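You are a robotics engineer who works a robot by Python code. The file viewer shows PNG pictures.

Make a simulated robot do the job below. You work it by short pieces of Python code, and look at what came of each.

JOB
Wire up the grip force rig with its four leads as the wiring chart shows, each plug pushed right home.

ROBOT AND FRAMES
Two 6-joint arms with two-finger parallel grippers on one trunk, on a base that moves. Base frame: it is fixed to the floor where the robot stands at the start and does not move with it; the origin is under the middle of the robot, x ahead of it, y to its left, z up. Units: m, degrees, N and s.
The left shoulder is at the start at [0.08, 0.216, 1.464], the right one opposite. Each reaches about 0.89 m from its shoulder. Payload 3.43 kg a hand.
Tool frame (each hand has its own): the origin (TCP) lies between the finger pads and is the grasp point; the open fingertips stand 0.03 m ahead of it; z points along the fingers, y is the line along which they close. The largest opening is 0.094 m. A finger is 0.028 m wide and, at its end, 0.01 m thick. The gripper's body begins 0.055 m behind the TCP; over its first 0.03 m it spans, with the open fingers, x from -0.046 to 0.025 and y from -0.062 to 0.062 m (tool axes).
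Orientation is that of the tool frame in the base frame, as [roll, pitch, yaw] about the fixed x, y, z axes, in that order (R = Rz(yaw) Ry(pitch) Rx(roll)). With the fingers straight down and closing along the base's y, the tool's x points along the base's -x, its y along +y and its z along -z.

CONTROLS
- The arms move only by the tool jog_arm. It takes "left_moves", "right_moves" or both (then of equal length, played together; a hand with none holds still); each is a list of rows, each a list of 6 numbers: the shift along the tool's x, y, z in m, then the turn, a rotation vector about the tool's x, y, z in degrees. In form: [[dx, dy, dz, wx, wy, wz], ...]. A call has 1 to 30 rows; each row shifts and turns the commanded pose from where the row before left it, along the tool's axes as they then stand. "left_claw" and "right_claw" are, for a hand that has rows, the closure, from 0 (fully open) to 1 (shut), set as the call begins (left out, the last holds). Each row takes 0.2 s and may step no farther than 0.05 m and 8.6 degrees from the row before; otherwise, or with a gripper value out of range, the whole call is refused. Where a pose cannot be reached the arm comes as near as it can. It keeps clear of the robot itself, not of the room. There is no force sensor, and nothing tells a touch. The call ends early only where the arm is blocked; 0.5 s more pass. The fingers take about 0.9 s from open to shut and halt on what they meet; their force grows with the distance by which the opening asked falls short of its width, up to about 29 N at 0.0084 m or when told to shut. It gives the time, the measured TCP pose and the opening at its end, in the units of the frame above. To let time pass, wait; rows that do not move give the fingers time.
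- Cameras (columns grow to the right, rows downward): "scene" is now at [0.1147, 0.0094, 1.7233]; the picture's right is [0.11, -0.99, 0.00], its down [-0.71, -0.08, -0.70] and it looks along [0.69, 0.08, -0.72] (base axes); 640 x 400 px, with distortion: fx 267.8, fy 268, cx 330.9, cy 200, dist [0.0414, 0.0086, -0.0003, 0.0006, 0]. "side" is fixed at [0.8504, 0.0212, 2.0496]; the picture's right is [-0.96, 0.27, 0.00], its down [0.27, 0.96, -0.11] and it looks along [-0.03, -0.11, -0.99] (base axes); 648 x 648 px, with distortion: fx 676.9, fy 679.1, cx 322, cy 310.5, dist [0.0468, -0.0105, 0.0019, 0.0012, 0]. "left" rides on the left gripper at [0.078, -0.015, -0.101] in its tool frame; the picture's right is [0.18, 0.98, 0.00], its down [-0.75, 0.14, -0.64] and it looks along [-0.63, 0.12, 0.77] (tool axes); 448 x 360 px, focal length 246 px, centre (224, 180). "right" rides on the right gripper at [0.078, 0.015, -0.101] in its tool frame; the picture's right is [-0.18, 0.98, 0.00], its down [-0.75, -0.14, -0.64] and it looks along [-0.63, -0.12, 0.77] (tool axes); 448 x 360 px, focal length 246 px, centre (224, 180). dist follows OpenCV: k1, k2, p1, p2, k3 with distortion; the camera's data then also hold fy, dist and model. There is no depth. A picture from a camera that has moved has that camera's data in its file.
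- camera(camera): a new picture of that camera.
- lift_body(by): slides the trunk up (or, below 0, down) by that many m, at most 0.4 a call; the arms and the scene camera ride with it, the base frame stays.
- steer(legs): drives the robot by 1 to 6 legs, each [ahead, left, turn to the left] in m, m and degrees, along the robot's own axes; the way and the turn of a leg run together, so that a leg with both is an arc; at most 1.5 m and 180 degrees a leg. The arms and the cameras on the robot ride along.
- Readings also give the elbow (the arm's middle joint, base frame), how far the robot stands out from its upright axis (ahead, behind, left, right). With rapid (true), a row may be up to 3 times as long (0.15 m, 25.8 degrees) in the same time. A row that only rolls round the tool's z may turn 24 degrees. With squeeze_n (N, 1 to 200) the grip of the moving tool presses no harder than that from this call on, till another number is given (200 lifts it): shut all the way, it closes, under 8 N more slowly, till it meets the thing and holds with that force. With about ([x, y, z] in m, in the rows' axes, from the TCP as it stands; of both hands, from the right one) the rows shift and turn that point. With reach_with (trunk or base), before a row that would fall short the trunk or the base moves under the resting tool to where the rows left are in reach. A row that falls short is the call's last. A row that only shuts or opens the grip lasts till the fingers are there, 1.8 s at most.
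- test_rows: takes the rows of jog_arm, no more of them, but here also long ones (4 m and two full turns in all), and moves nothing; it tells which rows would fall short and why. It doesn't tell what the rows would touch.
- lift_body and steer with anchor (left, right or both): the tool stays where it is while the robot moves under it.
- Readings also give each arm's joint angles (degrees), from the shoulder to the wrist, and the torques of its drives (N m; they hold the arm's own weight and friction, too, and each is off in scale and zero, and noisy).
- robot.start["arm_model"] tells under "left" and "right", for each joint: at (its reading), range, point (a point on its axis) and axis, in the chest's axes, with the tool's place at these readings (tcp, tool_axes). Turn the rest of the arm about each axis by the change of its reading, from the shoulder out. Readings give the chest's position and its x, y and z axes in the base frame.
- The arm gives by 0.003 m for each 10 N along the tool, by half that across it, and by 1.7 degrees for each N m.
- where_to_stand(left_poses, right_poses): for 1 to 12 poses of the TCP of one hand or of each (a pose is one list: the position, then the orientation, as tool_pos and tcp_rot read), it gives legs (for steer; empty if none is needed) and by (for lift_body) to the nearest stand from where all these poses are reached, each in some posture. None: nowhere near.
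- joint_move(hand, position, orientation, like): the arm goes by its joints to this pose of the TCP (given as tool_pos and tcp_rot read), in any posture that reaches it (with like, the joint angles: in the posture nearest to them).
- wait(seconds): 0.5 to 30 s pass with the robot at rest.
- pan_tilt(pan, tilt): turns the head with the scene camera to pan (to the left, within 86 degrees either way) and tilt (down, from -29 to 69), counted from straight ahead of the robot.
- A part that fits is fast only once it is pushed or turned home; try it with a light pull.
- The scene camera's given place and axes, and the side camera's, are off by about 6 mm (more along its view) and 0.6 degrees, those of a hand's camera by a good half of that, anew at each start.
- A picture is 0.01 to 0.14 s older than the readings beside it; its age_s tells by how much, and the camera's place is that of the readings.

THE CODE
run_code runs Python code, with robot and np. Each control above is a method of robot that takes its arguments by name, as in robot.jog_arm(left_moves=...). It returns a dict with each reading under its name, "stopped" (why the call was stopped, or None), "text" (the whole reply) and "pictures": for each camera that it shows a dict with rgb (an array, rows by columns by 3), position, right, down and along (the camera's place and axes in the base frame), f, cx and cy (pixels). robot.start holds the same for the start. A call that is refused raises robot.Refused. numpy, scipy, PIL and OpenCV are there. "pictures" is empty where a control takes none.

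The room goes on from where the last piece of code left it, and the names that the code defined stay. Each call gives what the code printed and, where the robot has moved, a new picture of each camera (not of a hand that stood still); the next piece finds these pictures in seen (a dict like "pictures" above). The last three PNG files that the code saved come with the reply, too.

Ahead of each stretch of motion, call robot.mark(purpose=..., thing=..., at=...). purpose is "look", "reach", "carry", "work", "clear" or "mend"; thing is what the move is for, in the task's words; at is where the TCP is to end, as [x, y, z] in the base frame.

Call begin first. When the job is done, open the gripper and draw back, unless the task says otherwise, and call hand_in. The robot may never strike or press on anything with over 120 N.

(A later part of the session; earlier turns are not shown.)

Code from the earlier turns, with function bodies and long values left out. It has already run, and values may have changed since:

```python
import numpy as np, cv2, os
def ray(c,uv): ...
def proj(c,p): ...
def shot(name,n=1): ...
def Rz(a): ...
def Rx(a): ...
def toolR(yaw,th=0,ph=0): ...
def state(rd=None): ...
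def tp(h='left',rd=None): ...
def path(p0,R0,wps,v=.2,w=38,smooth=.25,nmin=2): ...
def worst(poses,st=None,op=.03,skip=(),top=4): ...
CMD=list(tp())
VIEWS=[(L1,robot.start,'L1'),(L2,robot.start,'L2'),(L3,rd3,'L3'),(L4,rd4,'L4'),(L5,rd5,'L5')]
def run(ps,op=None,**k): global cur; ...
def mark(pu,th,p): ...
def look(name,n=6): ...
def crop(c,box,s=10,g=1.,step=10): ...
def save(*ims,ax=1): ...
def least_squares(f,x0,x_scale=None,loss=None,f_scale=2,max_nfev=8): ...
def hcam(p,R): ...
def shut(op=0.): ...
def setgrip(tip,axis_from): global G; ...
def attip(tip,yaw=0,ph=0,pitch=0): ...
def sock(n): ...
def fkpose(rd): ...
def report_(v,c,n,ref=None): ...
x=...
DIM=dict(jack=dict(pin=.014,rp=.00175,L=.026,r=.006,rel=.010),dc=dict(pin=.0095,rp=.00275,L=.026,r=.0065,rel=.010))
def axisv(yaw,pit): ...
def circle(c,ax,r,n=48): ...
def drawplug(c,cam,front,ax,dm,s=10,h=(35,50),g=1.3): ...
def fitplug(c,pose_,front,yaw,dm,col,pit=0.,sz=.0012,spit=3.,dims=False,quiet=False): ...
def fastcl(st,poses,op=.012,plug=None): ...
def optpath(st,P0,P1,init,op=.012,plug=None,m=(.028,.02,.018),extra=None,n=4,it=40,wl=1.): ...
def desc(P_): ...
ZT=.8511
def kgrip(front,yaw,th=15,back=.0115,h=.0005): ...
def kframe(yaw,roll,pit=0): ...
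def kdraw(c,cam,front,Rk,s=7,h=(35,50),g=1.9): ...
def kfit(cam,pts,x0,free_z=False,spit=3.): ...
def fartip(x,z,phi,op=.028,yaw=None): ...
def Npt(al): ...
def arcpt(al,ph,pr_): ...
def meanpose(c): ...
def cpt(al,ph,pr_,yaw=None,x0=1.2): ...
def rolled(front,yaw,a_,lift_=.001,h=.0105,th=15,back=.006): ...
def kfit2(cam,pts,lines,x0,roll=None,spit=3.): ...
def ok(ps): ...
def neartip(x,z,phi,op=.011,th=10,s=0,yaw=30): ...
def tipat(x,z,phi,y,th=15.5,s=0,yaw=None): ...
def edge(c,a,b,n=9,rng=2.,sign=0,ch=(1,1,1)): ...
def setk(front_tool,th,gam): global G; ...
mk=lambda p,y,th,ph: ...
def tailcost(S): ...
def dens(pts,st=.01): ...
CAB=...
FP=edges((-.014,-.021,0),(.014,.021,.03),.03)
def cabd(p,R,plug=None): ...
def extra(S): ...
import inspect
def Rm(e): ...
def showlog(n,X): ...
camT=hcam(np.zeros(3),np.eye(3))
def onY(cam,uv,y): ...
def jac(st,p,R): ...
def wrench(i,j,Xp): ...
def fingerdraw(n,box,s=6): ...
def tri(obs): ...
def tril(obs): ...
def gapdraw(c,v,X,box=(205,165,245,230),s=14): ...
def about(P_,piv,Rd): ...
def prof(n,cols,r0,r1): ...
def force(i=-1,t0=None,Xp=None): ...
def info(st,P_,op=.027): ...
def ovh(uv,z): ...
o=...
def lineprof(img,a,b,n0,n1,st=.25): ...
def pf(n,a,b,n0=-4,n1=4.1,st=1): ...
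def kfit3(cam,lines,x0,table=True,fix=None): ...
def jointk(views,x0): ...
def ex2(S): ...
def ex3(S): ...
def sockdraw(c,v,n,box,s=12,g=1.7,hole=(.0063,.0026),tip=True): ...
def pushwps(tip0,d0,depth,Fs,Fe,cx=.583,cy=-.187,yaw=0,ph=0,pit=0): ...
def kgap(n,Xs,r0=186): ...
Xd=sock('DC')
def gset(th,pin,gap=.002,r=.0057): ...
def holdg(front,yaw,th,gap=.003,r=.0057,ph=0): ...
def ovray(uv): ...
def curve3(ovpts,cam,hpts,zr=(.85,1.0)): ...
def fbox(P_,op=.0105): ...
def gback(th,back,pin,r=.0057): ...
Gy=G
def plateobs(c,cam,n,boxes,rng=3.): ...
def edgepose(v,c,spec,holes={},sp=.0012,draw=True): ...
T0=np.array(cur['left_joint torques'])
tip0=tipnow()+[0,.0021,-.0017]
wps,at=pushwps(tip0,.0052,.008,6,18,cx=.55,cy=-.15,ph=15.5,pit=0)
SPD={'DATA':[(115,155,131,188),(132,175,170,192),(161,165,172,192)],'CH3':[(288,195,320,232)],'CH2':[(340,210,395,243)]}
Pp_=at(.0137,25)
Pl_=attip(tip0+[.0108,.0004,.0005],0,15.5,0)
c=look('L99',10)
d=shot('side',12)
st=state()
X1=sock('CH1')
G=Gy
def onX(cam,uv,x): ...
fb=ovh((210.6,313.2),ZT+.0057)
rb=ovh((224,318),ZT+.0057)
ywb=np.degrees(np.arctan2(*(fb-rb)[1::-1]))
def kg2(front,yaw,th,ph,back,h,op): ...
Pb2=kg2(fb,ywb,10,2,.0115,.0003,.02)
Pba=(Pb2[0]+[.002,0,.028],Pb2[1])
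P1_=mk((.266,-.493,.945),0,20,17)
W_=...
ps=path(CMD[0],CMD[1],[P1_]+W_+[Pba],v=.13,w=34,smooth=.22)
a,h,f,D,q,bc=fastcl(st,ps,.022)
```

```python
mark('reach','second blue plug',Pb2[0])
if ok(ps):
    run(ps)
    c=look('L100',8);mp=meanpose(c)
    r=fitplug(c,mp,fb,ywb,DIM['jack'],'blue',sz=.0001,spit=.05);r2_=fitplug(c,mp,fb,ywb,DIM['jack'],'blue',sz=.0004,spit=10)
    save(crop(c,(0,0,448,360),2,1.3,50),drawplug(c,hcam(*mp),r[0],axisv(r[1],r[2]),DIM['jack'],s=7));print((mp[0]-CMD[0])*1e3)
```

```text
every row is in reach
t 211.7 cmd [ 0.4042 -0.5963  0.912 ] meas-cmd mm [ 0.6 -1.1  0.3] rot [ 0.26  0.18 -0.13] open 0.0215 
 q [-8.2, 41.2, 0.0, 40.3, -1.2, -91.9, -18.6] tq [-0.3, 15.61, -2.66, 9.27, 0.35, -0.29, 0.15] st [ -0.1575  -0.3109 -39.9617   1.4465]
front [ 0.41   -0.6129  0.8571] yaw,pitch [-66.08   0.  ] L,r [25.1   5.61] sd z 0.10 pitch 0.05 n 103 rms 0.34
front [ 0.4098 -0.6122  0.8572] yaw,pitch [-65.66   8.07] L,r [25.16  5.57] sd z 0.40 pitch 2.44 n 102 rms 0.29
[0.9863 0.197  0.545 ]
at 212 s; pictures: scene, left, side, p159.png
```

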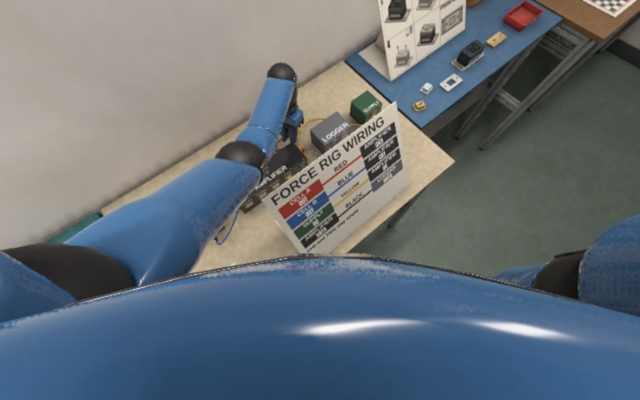

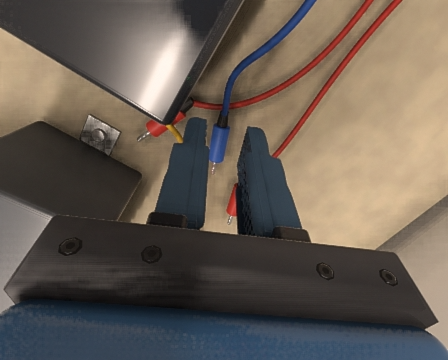

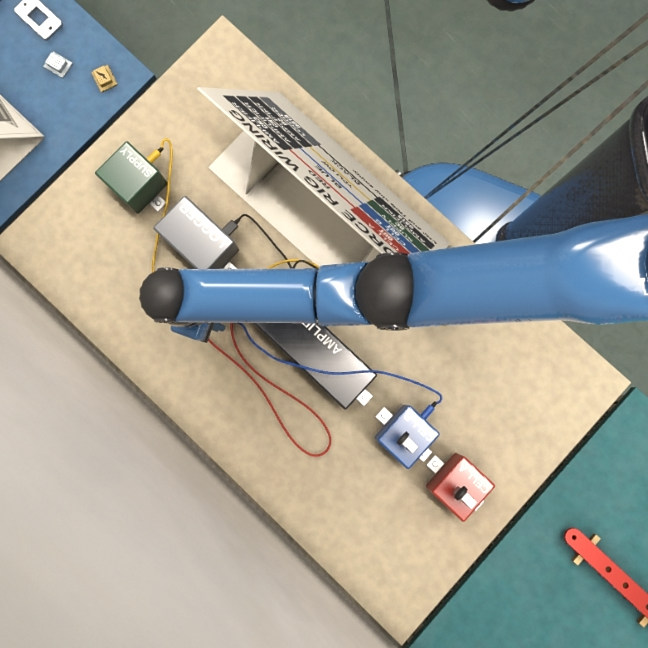

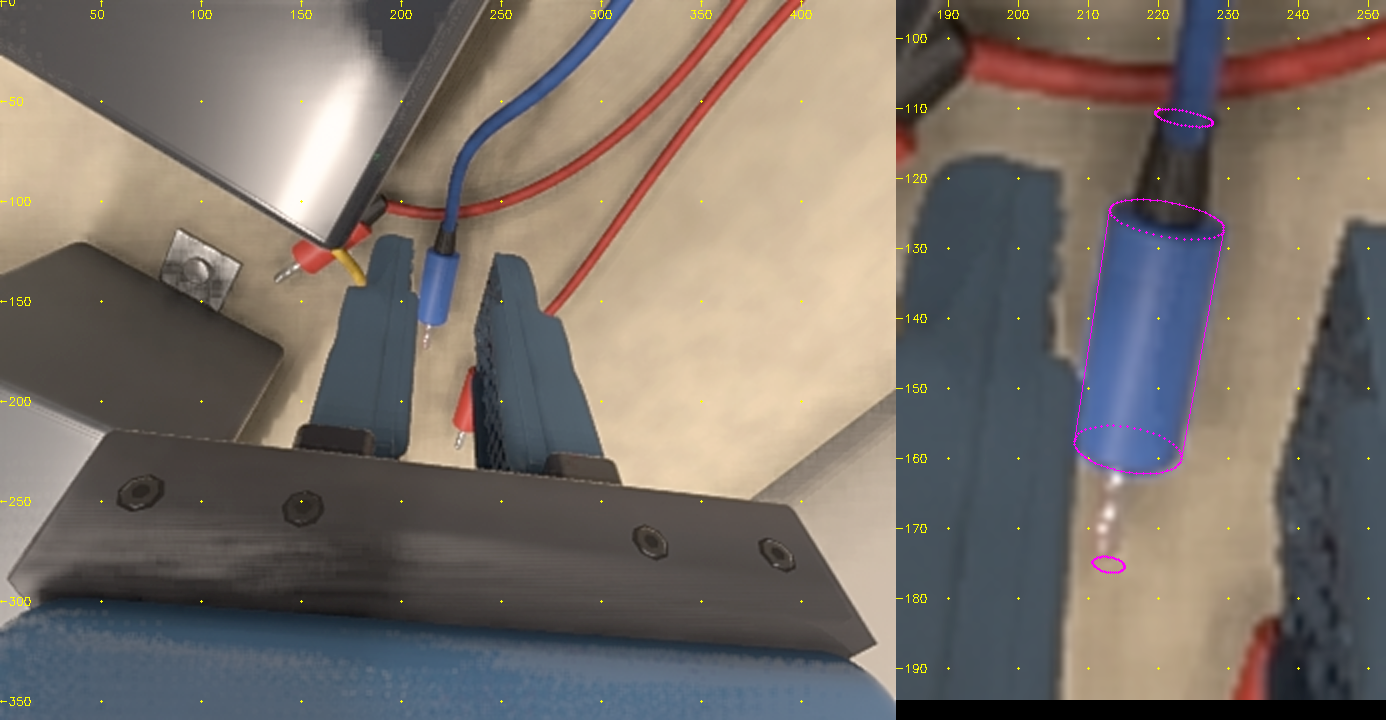

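```python
fb2=r2_[0].copy();off=mp[0]-CMD[0]
Pb2=kg2(fb2,-65.8,10,2,.0095,.0005,.0215);Pbc=(Pb2[0]-off*[.8,.8,.5],Pb2[1]);print(info(state(),Pbc,.0215))
ps=path(CMD[0],CMD[1],[Pbc],v=.05,w=15,smooth=.18);worst(ps,op=.0215)
mark('reach','second blue plug',Pb2[0])
if ok(ps):
    run(ps)
    c=look('L101',10);mp=meanpose(c);VD={n:(c_,v) for c_,v,n in VIEWS}
    r=fitplug(c,mp,fb2,-65.8,DIM['jack'],'blue',pit=7,sz=.0003,spit=10)
    print('front in tool',mp[1].T@(r[0]-mp[0])*1e3,'corner',(mp[0]+mp[1]@[-.014,0,.03])[2]-ZT)
    save(crop(c,(0,0,448,360),2,1.3,50),drawplug(c,hcam(*mp),r[0],axisv(r[1],r[2]),DIM['jack'],s=7))
    save(crop(VD['L100'][0],(200,100,240,185),11,1.5,5),crop(c,(200,120,240,205),11,1.5,5))
```

```text
D 0.678 q [ -8.  45.  28.  -1. -83. -17.] body 0.281 self True [(0.0027, 'finger', 'box'), (0.0138, 'body', 'box')]
n 5 Dmax 0.678 qmin [ -8.  41.  28.  -1. -91. -18.] qmax [ -8.  45.  39.  -1. -83. -17.]
   [('finger', 'table', 0.0001, 4), ('finger', 'box', 0.0027, 4), ('body', 'box', 0.0138, 4), ('upper', 'chart', 0.0394, 0)]
every row is in reach
t 212.9 cmd [ 0.4024 -0.5955  0.8839] meas-cmd mm [-0.4 -1.7  1.6] rot [ 0.03  0.2  -0.32] open 0.0214 
 q [-8.4, 43.7, 0.0, 30.4, -1.1, -84.4, -17.7] tq [-0.78, 16.33, -2.37, 9.11, 0.31, -0.2, 0.12] st [ -0.1575  -0.3107 -39.9673   1.4465]
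front [ 0.4098 -0.6136  0.8571] yaw,pitch [-66.68   4.49] L,r [25.14  5.54] sd z 0.30 pitch 2.00 n 114 rms 0.16
front in tool [-24.0397   0.9129  24.51  ] corner 0.0024265557811912197
at 213 s; pictures: scene, left, side, p160.png, p161.png
```

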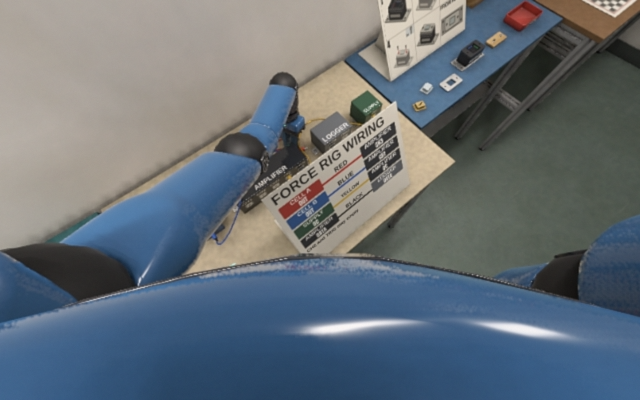

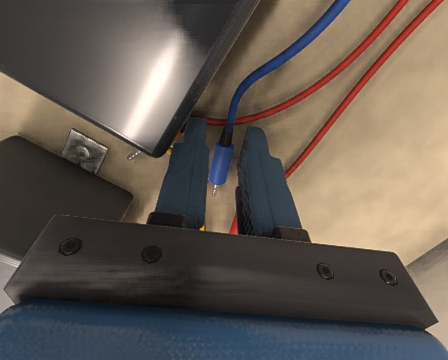

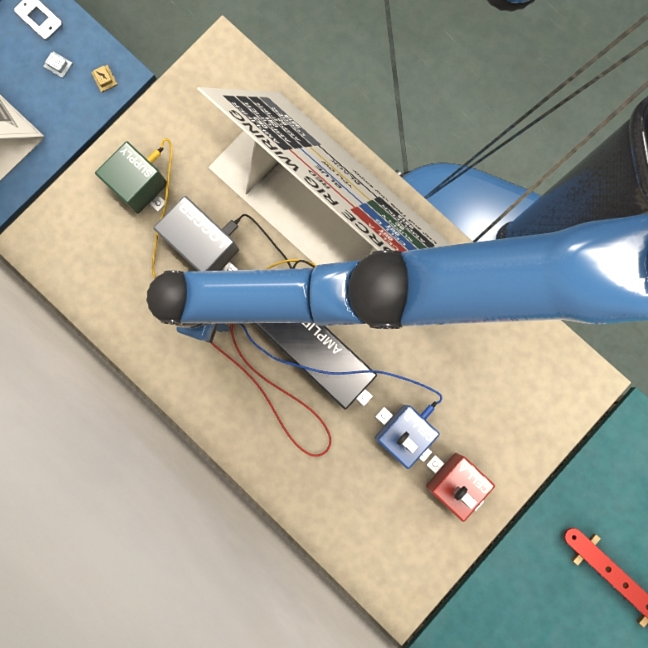

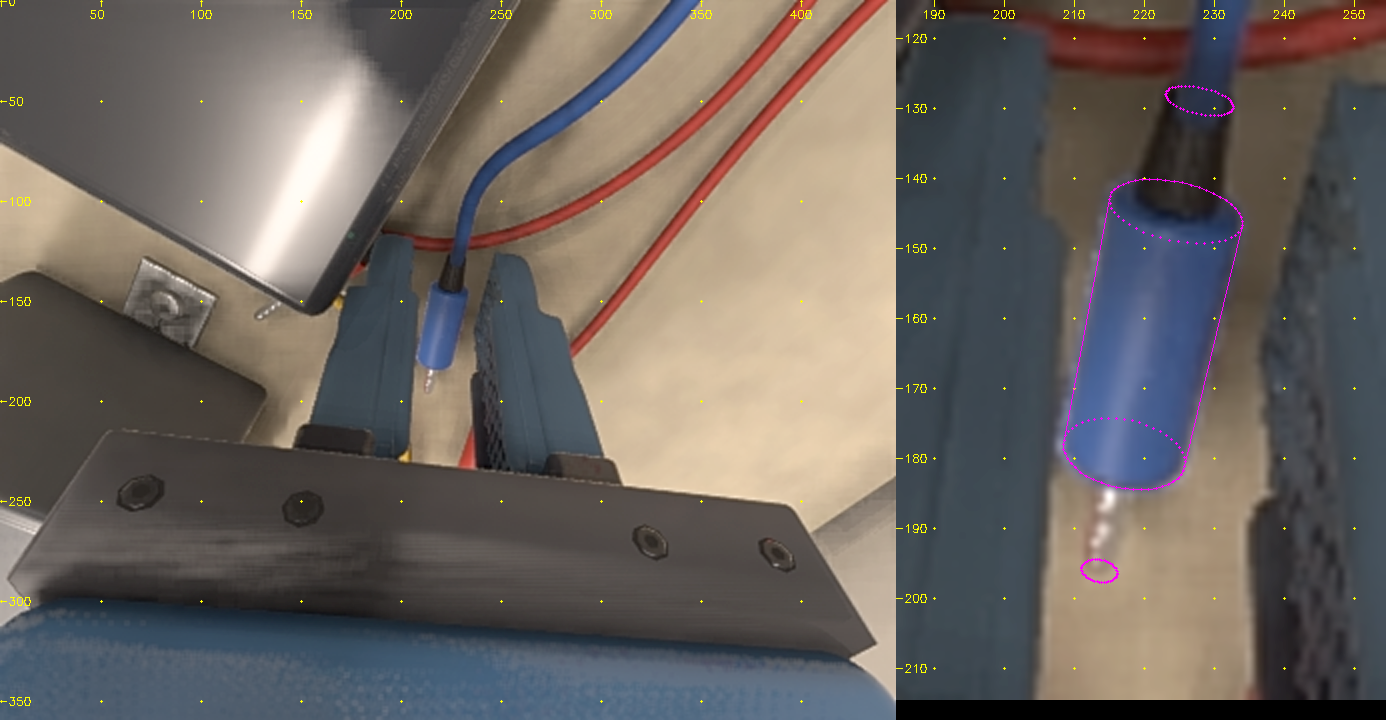

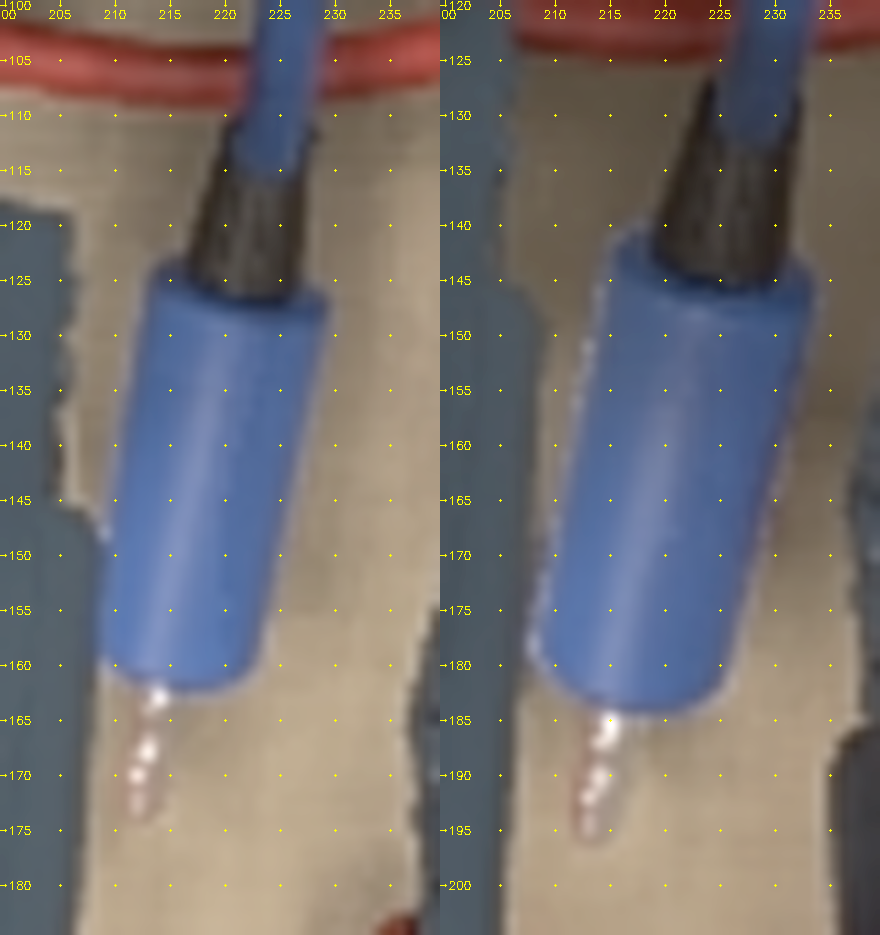

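```python
print([(n,round(v['t'],1),v['left_opening'],desc(tp('left',v))) for c_,v,n in VIEWS[3:11]])
save(*[crop(VD[n][0],(195,95,245,205),7,1.5,5) for n in['L5','L6','L7','L8']])
```

```text
[('L4', 9.4, 0.03, ([0.356, -0.409, 1.033], 'yaw -32 th 0 ph -0')), ('L5', 10.9, 0.03, ([0.43, -0.47, 1.033], 'yaw -35 th -0 ph -0')), ('L6', 15.4, 0.03, ([0.513, -0.47, 0.964], 'yaw 101 th -6 ph -0')), ('L7', 17.8, 0.03, ([0.527, -0.47, 0.9], 'yaw 102 th -6 ph -0')), ('L8', 19.4, 0.03, ([0.528, -0.47, 0.881], 'yaw 102 th -6 ph -0')), ('L9', 20.4, 0.0107, ([0.528, -0.47, 0.882], 'yaw 102 th -6 ph -0')), ('L10', 24.7, 0.0107, ([0.244, -0.3, 0.916], 'yaw 0 th -6 ph -10')), ('L11', 26.5, 0.0107, ([0.253, -0.228, 0.915], 'yaw 0 th -6 ph -10'))]
at 213 s; pictures: p162.png
```

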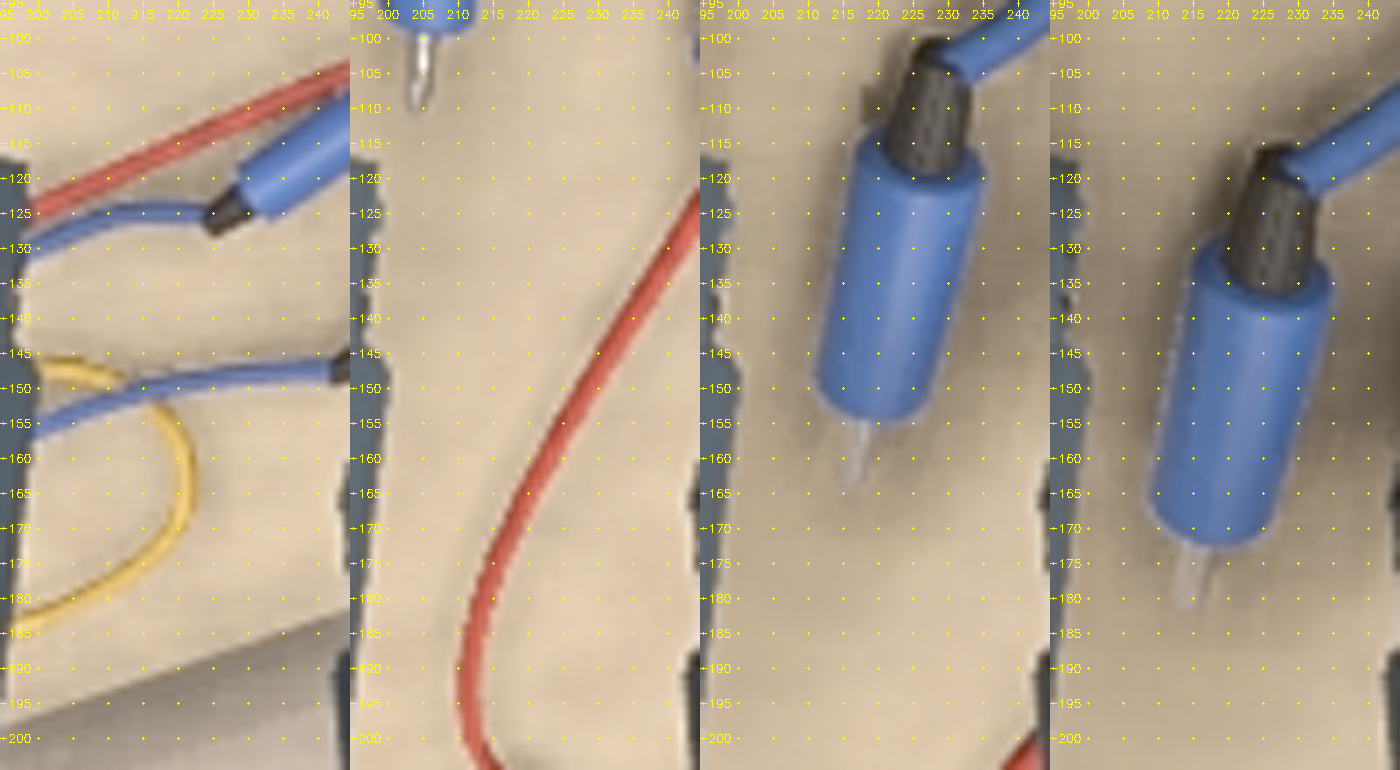

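```python
def axprof(n,a,b,ch=None,w=1):
    a,b=np.array(a,float),np.array(b,float);rows=np.arange(int(a[1]),int(b[1])+1);cols=a[0]+(rows-a[1])*(b[0]-a[0])/(b[1]-a[1]);img=VD[n][0]['rgb'].astype(np.float32)
    v=np.mean([cv2.remap(img,(cols+k)[None].astype(np.float32),rows[None].astype(np.float32),cv2.INTER_LINEAR)[0] for k in range(-w,w+1)],0);return rows,v
for n,pts_ in{'L7':[(216.5,164),(218.5,155),(226.5,120)],'L8':[(213.3,182),(217,172),(225.5,137)],'L100':[(212,174),(215.5,162),(222,127)],'L101':[(212.9,196),(217,184),(225,146)]}.items():
    for k,(x_,y_) in zip('ABC',pts_):
        rows,v=axprof(n,(x_+.5,y_-3),(x_-.5,y_+3));print(n,k,rows[0],'B-R',(v[:,2]-v[:,0]).round(0),'sum',v.sum(1).round(0))
```

```text
L7 A 161 B-R [-26. -27. -30. -36. -42. -46. -48.] sum [379. 382. 370. 368. 366. 351. 362.]
L7 B 152 B-R [ 80.  73.  52.  17. -12. -23. -26.] sum [296. 286. 283. 367. 379. 378. 364.]
L7 C 117 B-R [-8. -6.  6. 32. 59. 76. 82.] sum [154. 152. 157. 124. 184. 268. 385.]
L8 A 179 B-R [-34. -35. -39. -44. -47. -49. -49.] sum [389. 391. 382. 357. 364. 365. 370.]
L8 B 169 B-R [ 80.  80.  71.  46.   9. -17. -27.] sum [276. 282. 272. 268. 353. 333. 327.]
L8 C 134 B-R [-8. -5.  9. 32. 56. 72. 78.] sum [142. 155. 125. 138. 178. 246. 348.]
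L100 A 171 B-R [-44. -46. -47. -50. -53. -54. -55.] sum [382. 402. 394. 365. 403. 398. 400.]
L100 B 159 B-R [ 86.  85.  71.  37.  -3. -26. -33.] sum [321. 323. 313. 316. 450. 359. 330.]
L100 C 124 B-R [-8. -6.  3. 23. 47. 61. 67.] sum [112. 105. 105.  75. 157. 228. 260.]
L101 A 193 B-R [-39. -40. -42. -47. -52. -54. -55.] sum [357. 376. 378. 358. 408. 408. 394.]
L101 B 181 B-R [ 76.  75.  64.  35.  -2. -24. -31.] sum [283. 284. 275. 255. 410. 417. 376.]
L101 C 143 B-R [-6. -3.  8. 27. 45. 52. 52.] sum [ 74.  76.  69.  85. 155. 198. 218.]
at 213 s; pictures: none, as the robot has not moved
```

```python
FEAT={'L7':(164.2,154.7,120.2),'L8':(181.5,172.55,137.1),'L100':(173.9,162.25,127.3),'L101':(196.0,184.35,145.8)}
COLS={'L7':(218.5,226.5),'L8':(217,225.5),'L100':(215.3,222),'L101':(216.8,225)}
def vpose(n):
    c_,v=VD[n];m=tp('left',v);f_=fkpose(v);return (m[0]+f_[0])/2,m[1]
def jrows(cam,front,ax,pl,L,rb,r=.0057,e=.0006):
    "rows of the tip's end, the body's front and the relief's foot; columns of the two end centres"
    A_=proj(cam,front+ax*(pl-.00175))[1]+.00175*246/np.linalg.norm(front+ax*pl-ray(cam,(224,180))[0])
    B_=proj(cam,circle(front-ax*e,ax,r-e))[:,1].max()+e*246/np.linalg.norm(front-ray(cam,(224,180))[0])
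    C_=proj(cam,circle(front-ax*L,ax,rb))[:,1].max()
    return np.array([A_,B_,C_]),np.array([proj(cam,front)[0],proj(cam,front-ax*L)[0]])
def fj(x):
    r=[]
    for i,n in enumerate(FEAT):
        p_,R_=vpose(n);cam=hcam(p_+x[10+3*i:13+3*i],R_);k=0 if i<2 else 3;pit=0 if i<2 else x[6]
        ax=axisv(x[k+2],pit);fr=np.array([x[k],x[k+1],ZT+.0057]);rows,cols=jrows(cam,fr,ax,*x[7:10])
        r+=list((rows-FEAT[n])/[.35,.15,.2])+list((cols-COLS[n])/1.)
    return np.r_[r,(x[7]-.014)/.001,(x[8]-.0251)/.0005,(x[9]-.0037)/.0002,x[10:]/.0008]
print(axisv(0,10))
p_,R_=vpose('L8');f0=p_+R_@[-.016,0,.025]
o=least_squares(fj,np.r_[f0[:2],102,.4098,-.613,-66,5,.014,.0251,.0037,np.zeros(12)],x_scale='jac',diff_step=None);x=o.x;sd=np.sqrt(np.diag(np.linalg.inv(o.jac.T@o.jac)))
print(x[:7].round(4),sd[6],(x[7:]*1e3).round(2),fj(x)[:20].round(1))
```

```text
[ 0.9848  0.     -0.1736]
Traceback (most recent call last):
  File "code262", line 20, in <module>
    o=least_squares(fj,np.r_[f0[:2],102,.4098,-.613,-66,5,.014,.0251,.0037,np.zeros(12)],x_scale='jac',diff_step=None);x=o.x;sd=np.sqrt(np.diag(np.linalg.inv(o.jac.T@o.jac)))
TypeError: least_squares() got an unexpected keyword argument 'diff_step'
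at 213 s; pictures: none, as the robot has not moved
```

```python
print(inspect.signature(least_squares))
o=least_squares(fj,np.r_[f0[:2],102,.4098,-.613,-66,5,.014,.0251,.0037,np.zeros(12)]);x=o.x;sd=np.sqrt(np.diag(np.linalg.inv(o.jac.T@o.jac)))
print(x[:7].round(4),sd[6],(x[7:]*1e3).round(2),fj(x)[:20].round(1))
```

```text
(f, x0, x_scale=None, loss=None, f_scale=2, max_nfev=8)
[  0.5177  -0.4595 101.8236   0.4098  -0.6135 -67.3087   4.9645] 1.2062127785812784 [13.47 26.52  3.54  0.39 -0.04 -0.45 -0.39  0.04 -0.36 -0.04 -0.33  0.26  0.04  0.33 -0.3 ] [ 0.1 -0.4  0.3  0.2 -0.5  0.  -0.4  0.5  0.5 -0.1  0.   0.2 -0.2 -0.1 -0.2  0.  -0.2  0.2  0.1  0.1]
at 213 s; pictures: none, as the robot has not moved
```

```python
Pbd=(CMD[0]+[0,0,-.0016]+CMD[1][:,1]*.0005,CMD[1])
if ok([Pbd,Pbd]):
    run([Pbd]);c=look('L102',6);mp=meanpose(c)
    r=fitplug(c,mp,fb2,-66.8,DIM['jack'],'blue',pit=5,sz=.0001,spit=.05)
    ftl=mp[1].T@(r[0]-[0,0,.0003]-mp[0]);axl=mp[1].T@axisv(r[1],5);print('front in tool',ftl*1e3,axl,'corner',(mp[0]+mp[1]@[-.014,0,.03])[2]-ZT)
    shut();c2=look('L103',8);VD={n:(c_,v) for c_,v,n in VIEWS}
    save(crop(c,(195,120,250,210),8,1.5,5),crop(c2,(195,120,250,210),8,1.7,5))
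```

```text
every row is in reach
t 213.5 cmd [ 0.4029 -0.5953  0.8823] meas-cmd mm [-0.5  0.3  1.6] rot [ 0.03  0.2  -0.32] open 0.0214 
 q [-8.3, 44.2, 0.0, 29.2, -1.1, -83.7, -17.8] tq [-1.6, 15.93, -2.79, 7.72, 0.32, -0.11, 0.15] st [ -0.1576  -0.3103 -39.9617   1.4465]
front [ 0.4103 -0.6129  0.8571] yaw,pitch [-66.28   5.  ] L,r [25.25  5.5 ] sd z 0.10 pitch 0.05 n 115 rms 0.19
front in tool [-24.1732   0.4434  23.4209] [-0.996   0.0003 -0.089 ] corner 0.0010407965208537595
t 214.8 cmd [ 0.4029 -0.5953  0.8823] meas-cmd mm [-0.6 -0.8  0.8] rot [ 0.12  0.24 -0.02] open 0.0105 
 q [-8.3, 44.3, 0.0, 28.9, -1.0, -83.6, -17.5] tq [-0.47, 15.67, -2.22, 9.71, 0.13, -0.17, 0.09] st [ -0.1577  -0.3106 -39.973    1.4465]
at 215 s; pictures: scene, left, side, p163.png
```

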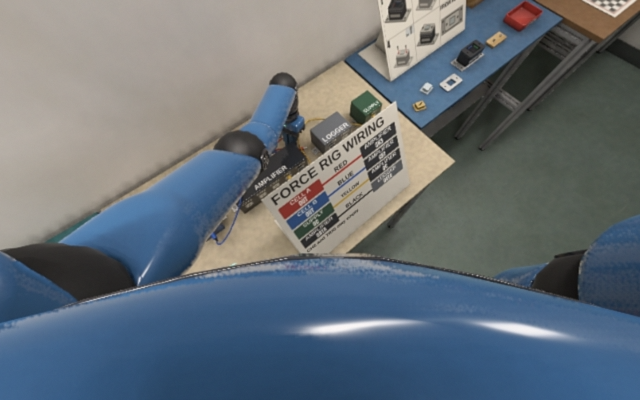

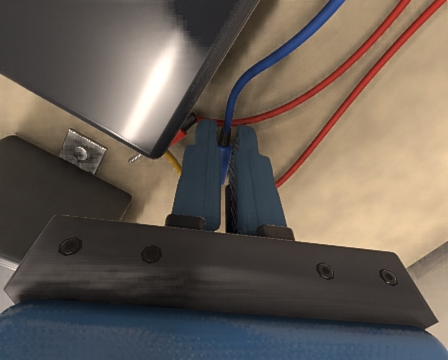

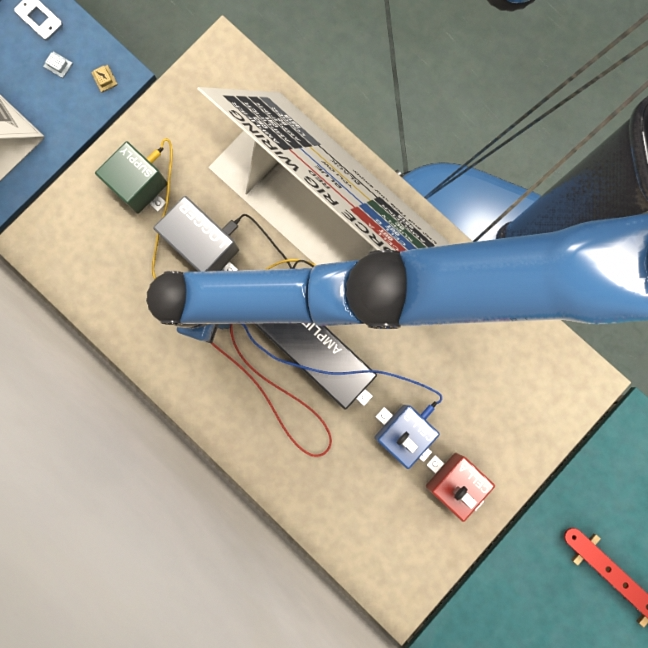

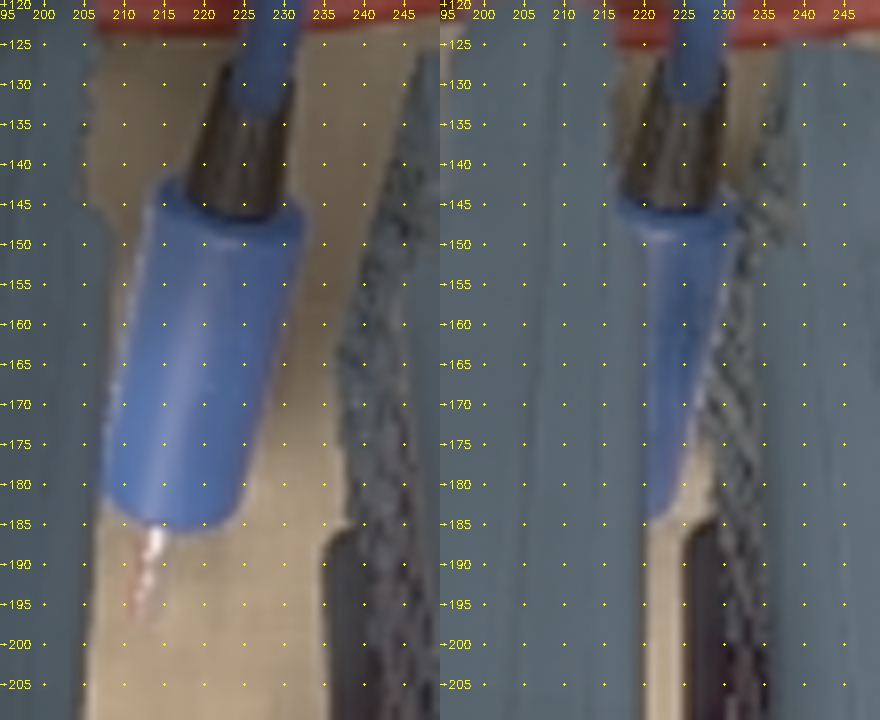

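```python
fr=np.array([-.0242,0,.0233]);ax_=np.array([-np.cos(np.radians(5.1)),0,-np.sin(np.radians(5.1))]);setgrip(fr+.0137*ax_,fr);Gb=G
KP=np.array([G[0]+G[1]@[a,0,0] for a in(0,-.02,-.039,-.055)]);st=state()
Pu=(CMD[0]+[.004,.002,.035],CMD[1])
for PE in[mk((.235,-.345,1.03),0,-2,14),mk((.215,-.32,1.03),0,0,16),mk((.22,-.33,1.04),0,-3,14),mk((.2,-.30,1.03),0,-2,14)]: print(desc(PE),info(st,PE,.011))
PE=mk((.22,-.33,1.03),0,-1,15)
def ex4(S):
    c=0
    for p,R in S:
        t_=p+R@KP[-1]
        if t_[0]<.34: c+=30*max(0,1.02-t_[2]-max(0,t_[1]+.38)*.4)**2
        if t_[1]>-.47: c+=30*max(0,t_[0]-.25)**2
        c+=600*max(0,np.linalg.norm(t_-[.24,-.225,.89])-.41)**2
    return c
W_=optpath(st,Pu,PE,[mk((.41,-.565,.99),-50,4,10),mk((.335,-.52,1.045),-28,0,16),mk((.27,-.43,1.055),-10,0,16)],op=.011,plug=KP,m=(.02,.022,.014),extra=ex4,it=50)
for w in W_: print(desc(w))
ps=path(CMD[0],CMD[1],[Pu]+W_+[PE],v=.14,w=34,smooth=.24)
a,h,f,D,q,bc=fastcl(st,ps,.011,KP);print(a.round(3),'\n',h.round(3),'\n',f.round(3),q[:,4].min(),bc.min(),D.max());ok(ps)
```

```text
([0.235, -0.345, 1.03], 'yaw 0 th -2 ph 14') D 0.303 q [  12.  -18.  140.   12. -113.   34.] body 0.109 self False [(0.0282, 'body', 'chart'), (0.0289, 'cam', 'chart')]
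([0.215, -0.32, 1.03], 'yaw -0 th 0 ph 16') D 0.287 q [  19.  -23.  143.   16. -114.   29.] body 0.091 self False [(0.0374, 'body', 'chart'), (0.0574, 'cam', 'chart')]
([0.22, -0.33, 1.04], 'yaw -0 th -3 ph 14') D 0.280 q [  13.  -22.  145.   12. -114.   33.] body 0.103 self False [(0.0252, 'body', 'chart'), (0.0461, 'cam', 'chart')]
([0.2, -0.3, 1.03], 'yaw 0 th -2 ph 14') D 0.270 q [  20.  -28.  147.   13. -111.   26.] body 0.078 self False [(0.0508, 'body', 'chart'), (0.074, 'cam', 'chart')]
cost 0.3599 arm 0.019 hand 0.020 finger 0.012 D 0.662 q6 -113 body 0.100
([0.418, -0.564, 0.976], 'yaw -47 th 4 ph 15')
([0.359, -0.506, 1.037], 'yaw -30 th -5 ph 28')
([0.274, -0.424, 1.056], 'yaw -15 th -6 ph 34')
[0.049 0.038 0.026 0.02  0.019 0.02  0.028 0.041 0.047 0.054 0.06  0.068 0.079 0.091 0.1   0.107 0.113 0.117 0.119] 
 [0.018 0.036 0.061 0.08  0.095 0.094 0.108 0.119 0.098 0.076 0.055 0.035 0.018 0.021 0.025 0.028 0.026 0.028 0.03 ] 
 [0.006 0.01  0.012 0.014 0.018 0.029 0.04  0.048 0.063 0.074 0.08  0.084 0.089 0.084 0.074 0.066 0.064 0.067 0.068] -113.05577111194314 0.09954479020254697 0.6750615769193024
every row is in reach
at 215 s; pictures: scene, side
```

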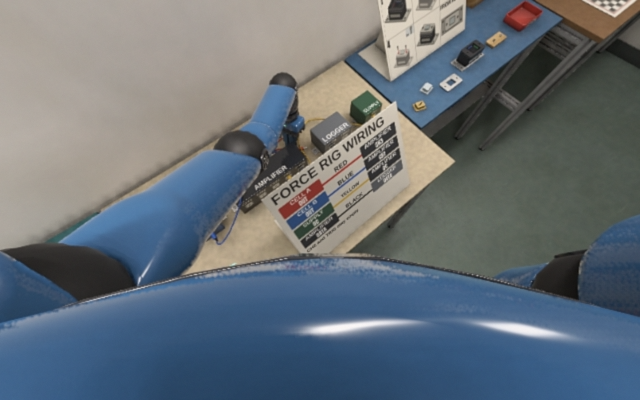

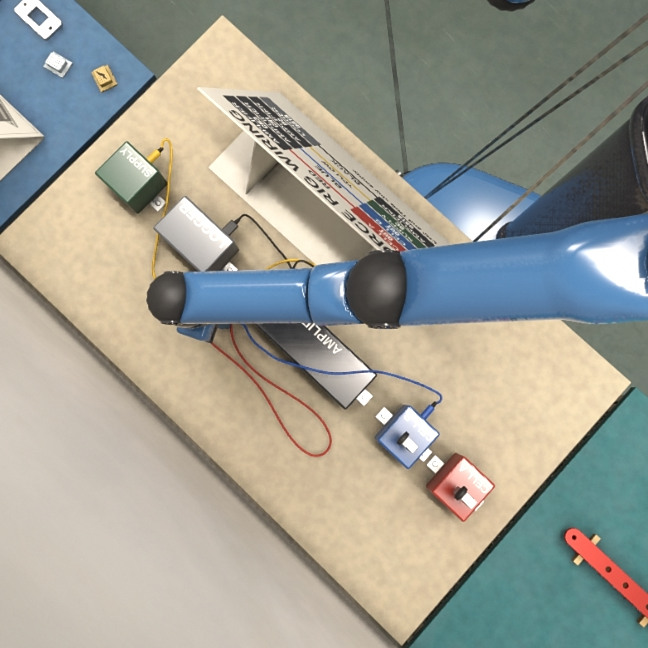

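```python
PE=mk((.23,-.342,1.005),0,1,15);print(info(st,PE,.011))
W_[2]=(W_[2][0]+[.004,.003,0],toolR(-15,-5,30))
ps=path(CMD[0],CMD[1],[Pu]+W_+[PE],v=.14,w=34,smooth=.24)
a,h,f,D,q,bc=fastcl(st,ps,.011,KP);print(a.min(),h.round(3),f.min(),q[:,4].min(),q[:,2].max(),bc.min(),D.max())
mark('carry','blue plug to AMP CH1',attip(X1+[.013,0,0],0,12,0)[0])
if ok(ps) and h[3:].min()>.016:
    run(ps);c=look('L104',6);d=shot('side',6)
    save(crop(c,(0,0,448,360),2,1.3,50),crop(d,(270,250,510,490),3,1.2,50))
```

```text
D 0.323 q [  14.  -20.  137.   15. -110.   32.] body 0.104 self True [(0.0331, 'body', 'chart'), (0.0334, 'cam', 'chart')]
0.019044788413452148 [0.018 0.036 0.06  0.079 0.096 0.094 0.106 0.119 0.1   0.08  0.059 0.041 0.025 0.02  0.02  0.019 0.023 0.031 0.033] 0.0052508520913615575 -110.83033858652999 136.52092483677185 0.10409137215748127 0.6754211251763056
every row is in reach
t 219.1 cmd [ 0.23  -0.342  1.005] meas-cmd mm [ 0.3 -1.2  1.3] rot [0.2  0.13 0.06] open 0.0105 
 q [14.2, -19.6, 0.0, 136.8, 14.7, -110.9, 31.8] tq [-1.22, 2.81, -2.28, 10.06, 0.39, -0.02, 0.23] st [ -0.1574  -0.3105 -39.9673   1.4465]
at 219 s; pictures: scene, left, side, p164.png
```

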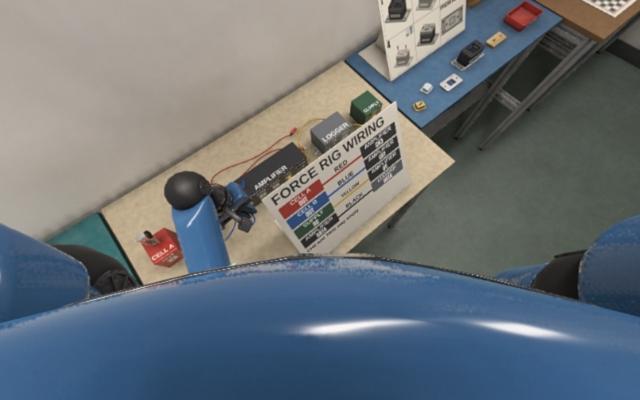

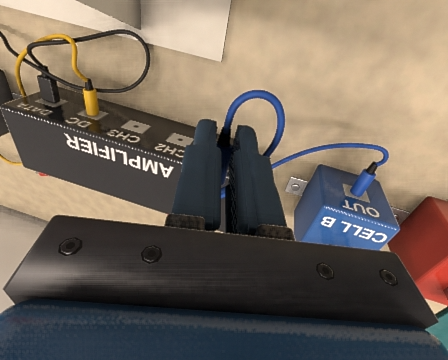

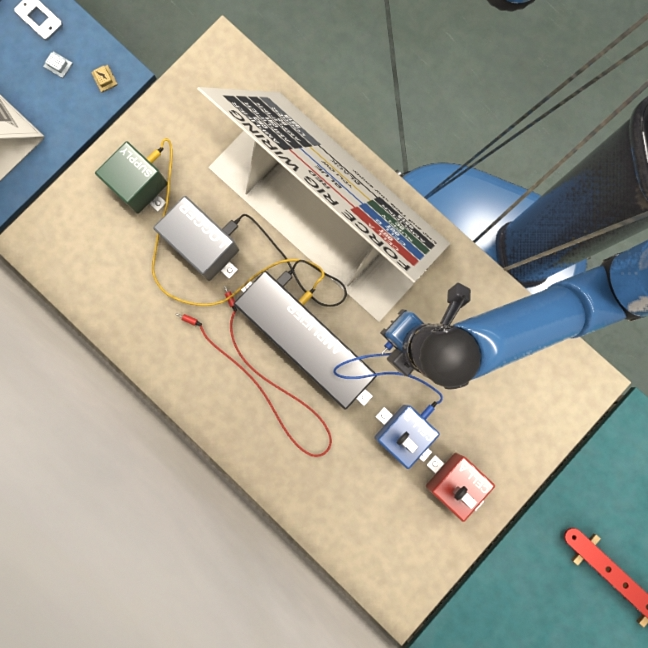

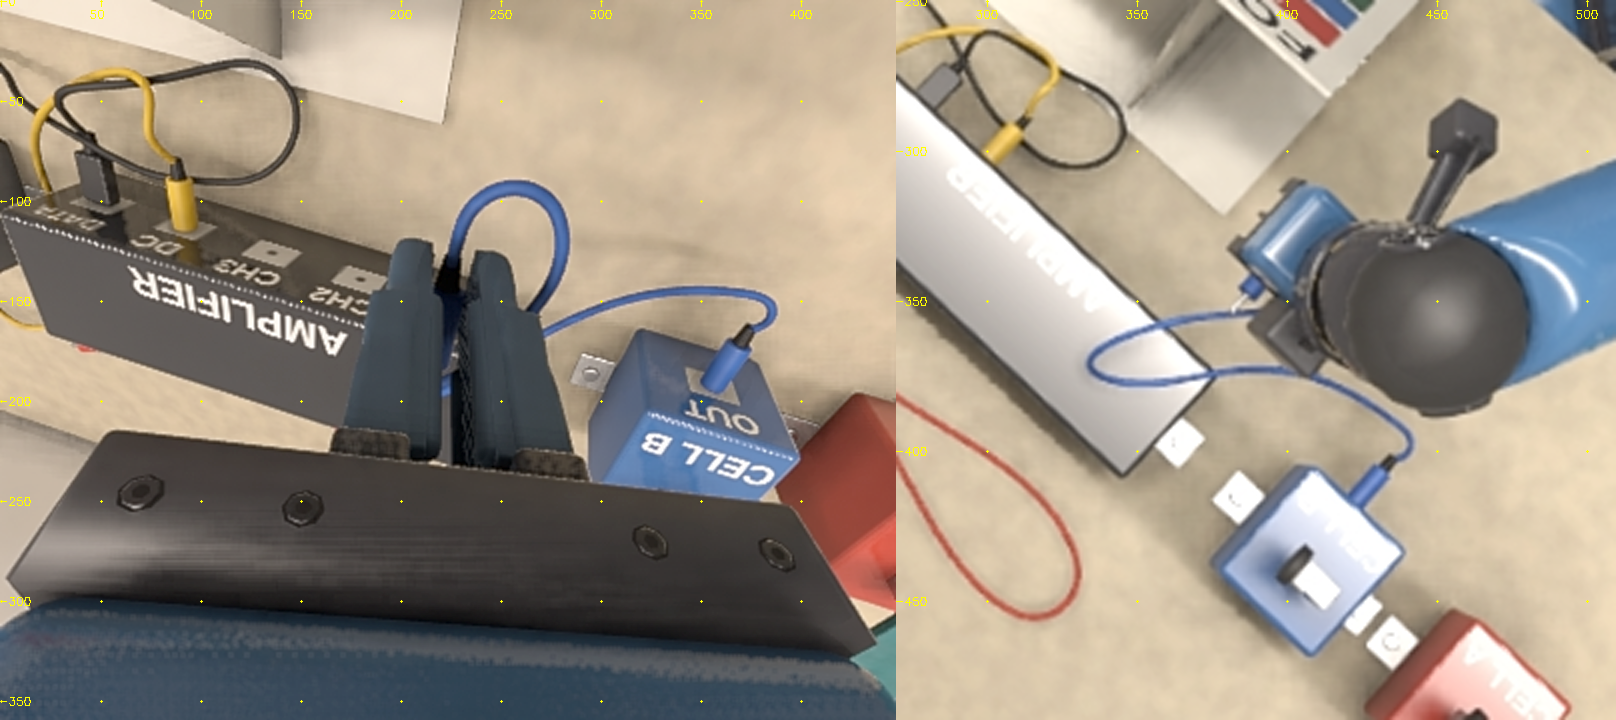

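```python
st=state();PH1=10
Ppre=attip(X1+[-.0045,0,.0003],0,PH1,.3)
Pa=attip(np.array([.266,-.392,.955]),-32,PH1+2,6);Pb=attip(np.array([.276,-.385,.903]),-26,PH1,4);Pc=attip(X1+[-.008,-.006,.002],-5,PH1,1)
for P_ in(Pa,Pb,Pc,Ppre): print(desc(P_),info(st,P_,.011))
ps=path(CMD[0],CMD[1],[Pa,Pb,Pc,Ppre],v=.08,w=30,smooth=.22)
a,h,f,D,q,bc=fastcl(st,ps,.011,KP);print(a.min(),'\n',h.round(3),'\n',f.round(3),q[:,4].min(),bc.min())
if ok(ps) and h.min()>.017 and f.min()>.003:
    run(ps);c=look('L105',10);d=shot('side',6);VD={n:(c_,v) for c_,v,n in VIEWS}
    save(crop(c,(0,0,448,360),2,1.3,50),crop(d,(290,280,470,460),4,1.2,50))
```

```text
([0.241, -0.369, 0.983], 'yaw -32 th 11 ph 12') D 0.401 q [   8.   -7.  121.   14. -125.    6.] body 0.125 self False [(0.0377, 'cam', 'chart'), (0.0433, 'finger', 'box')]
([0.248, -0.366, 0.93], 'yaw -26 th 9 ph 10') D 0.431 q [   9.  -10.  115.   12. -113.    8.] body 0.122 self True [(0.0189, 'finger', 'box'), (0.0433, 'body', 'box')]
([0.249, -0.356, 0.918], 'yaw -5 th 6 ph 10') D 0.421 q [  11.  -14.  117.   12. -104.   26.] body 0.115 self True [(0.0246, 'finger', 'box'), (0.0288, 'cam', 'chart')]
([0.251, -0.354, 0.916], 'yaw -0 th 5 ph 10') D 0.419 q [  12.  -15.  117.   12. -102.   30.] body 0.113 self True [(0.0244, 'finger', 'box'), (0.0253, 'cam', 'chart')]
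0.05472572675656019 
 [0.033 0.033 0.033 0.034 0.035 0.037 0.04  0.042 0.043 0.044 0.043 0.04  0.035 0.03  0.026 0.025] 
 [0.059 0.055 0.051 0.047 0.043 0.04  0.035 0.026 0.02  0.017 0.014 0.012 0.01  0.008 0.005 0.004] -123.78441571512056 0.10534807076673483
left hand would fall short: row 3, 4, 5, 6 (row 3: joint 5 at its end (1 is at the shoulder); short by 0.002 m and 3.0 degrees; another posture of the arm reaches the last pose; with reach_with the robot looks for a place from which the rows are in reach)
at 219 s; pictures: scene, side
```

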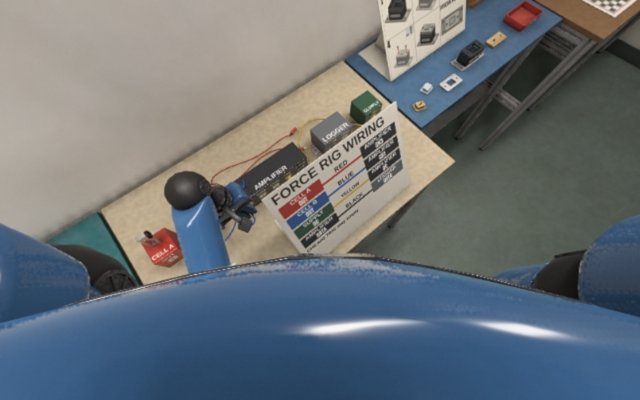

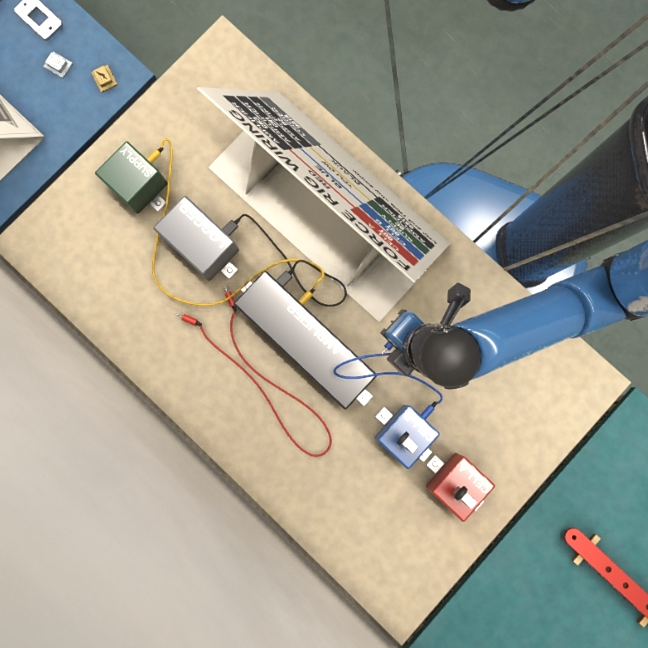

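```python
Pa=attip(np.array([.27,-.392,.955]),-32,PH1+2,-8);Pb=attip(np.array([.277,-.385,.903]),-26,PH1,0)
for P_ in(Pa,Pb): print(desc(P_),info(st,P_,.011))
ps=path(CMD[0],CMD[1],[Pa,Pb,Pc,Ppre],v=.08,w=30,smooth=.22)
a,h,f,D,q,bc=fastcl(st,ps,.011,KP);print(a.min(),'\n',h.round(3),'\n',f.round(3),q[:,4].min(),bc.min())
if ok(ps) and h.min()>.017 and f.min()>.003:
    run(ps);c=look('L105',10);d=shot('side',6);VD={n:(c_,v) for c_,v,n in VIEWS}
    save(crop(c,(0,0,448,360),2,1.3,50),crop(d,(290,280,470,460),4,1.2,50))
```

```text
([0.239, -0.368, 0.975], 'yaw -32 th -3 ph 12') D 0.367 q [   8.  -15.  128.   13. -109.    4.] body 0.117 self True [(0.0299, 'body', 'chart'), (0.0366, 'finger', 'box')]
([0.247, -0.365, 0.928], 'yaw -26 th 5 ph 10') D 0.422 q [   8.  -12.  117.   11. -109.    8.] body 0.120 self True [(0.0198, 'finger', 'box'), (0.0431, 'body', 'box')]
0.05465558819371184 
 [0.033 0.032 0.029 0.028 0.028 0.03  0.036 0.045 0.046 0.043 0.041 0.035 0.03  0.026 0.025] 
 [0.058 0.054 0.049 0.045 0.04  0.035 0.026 0.018 0.015 0.013 0.011 0.009 0.008 0.005 0.004] -110.36367599430078 0.10490110880356426
every row is in reach
t 222.5 cmd [ 0.2514 -0.3536  0.9156] meas-cmd mm [ 0.8 -0.3  2.2] rot [0.25 0.48 0.02] open 0.0105 
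 q [12.0, -14.9, 0.0, 117.4, 11.6, -102.9, 30.0] tq [-0.8, 4.02, -2.15, 9.81, 0.49, -0.1, 0.11] st [ -0.1578  -0.3103 -39.9673   1.4465]
at 223 s; pictures: scene, left, side, p165.png
```

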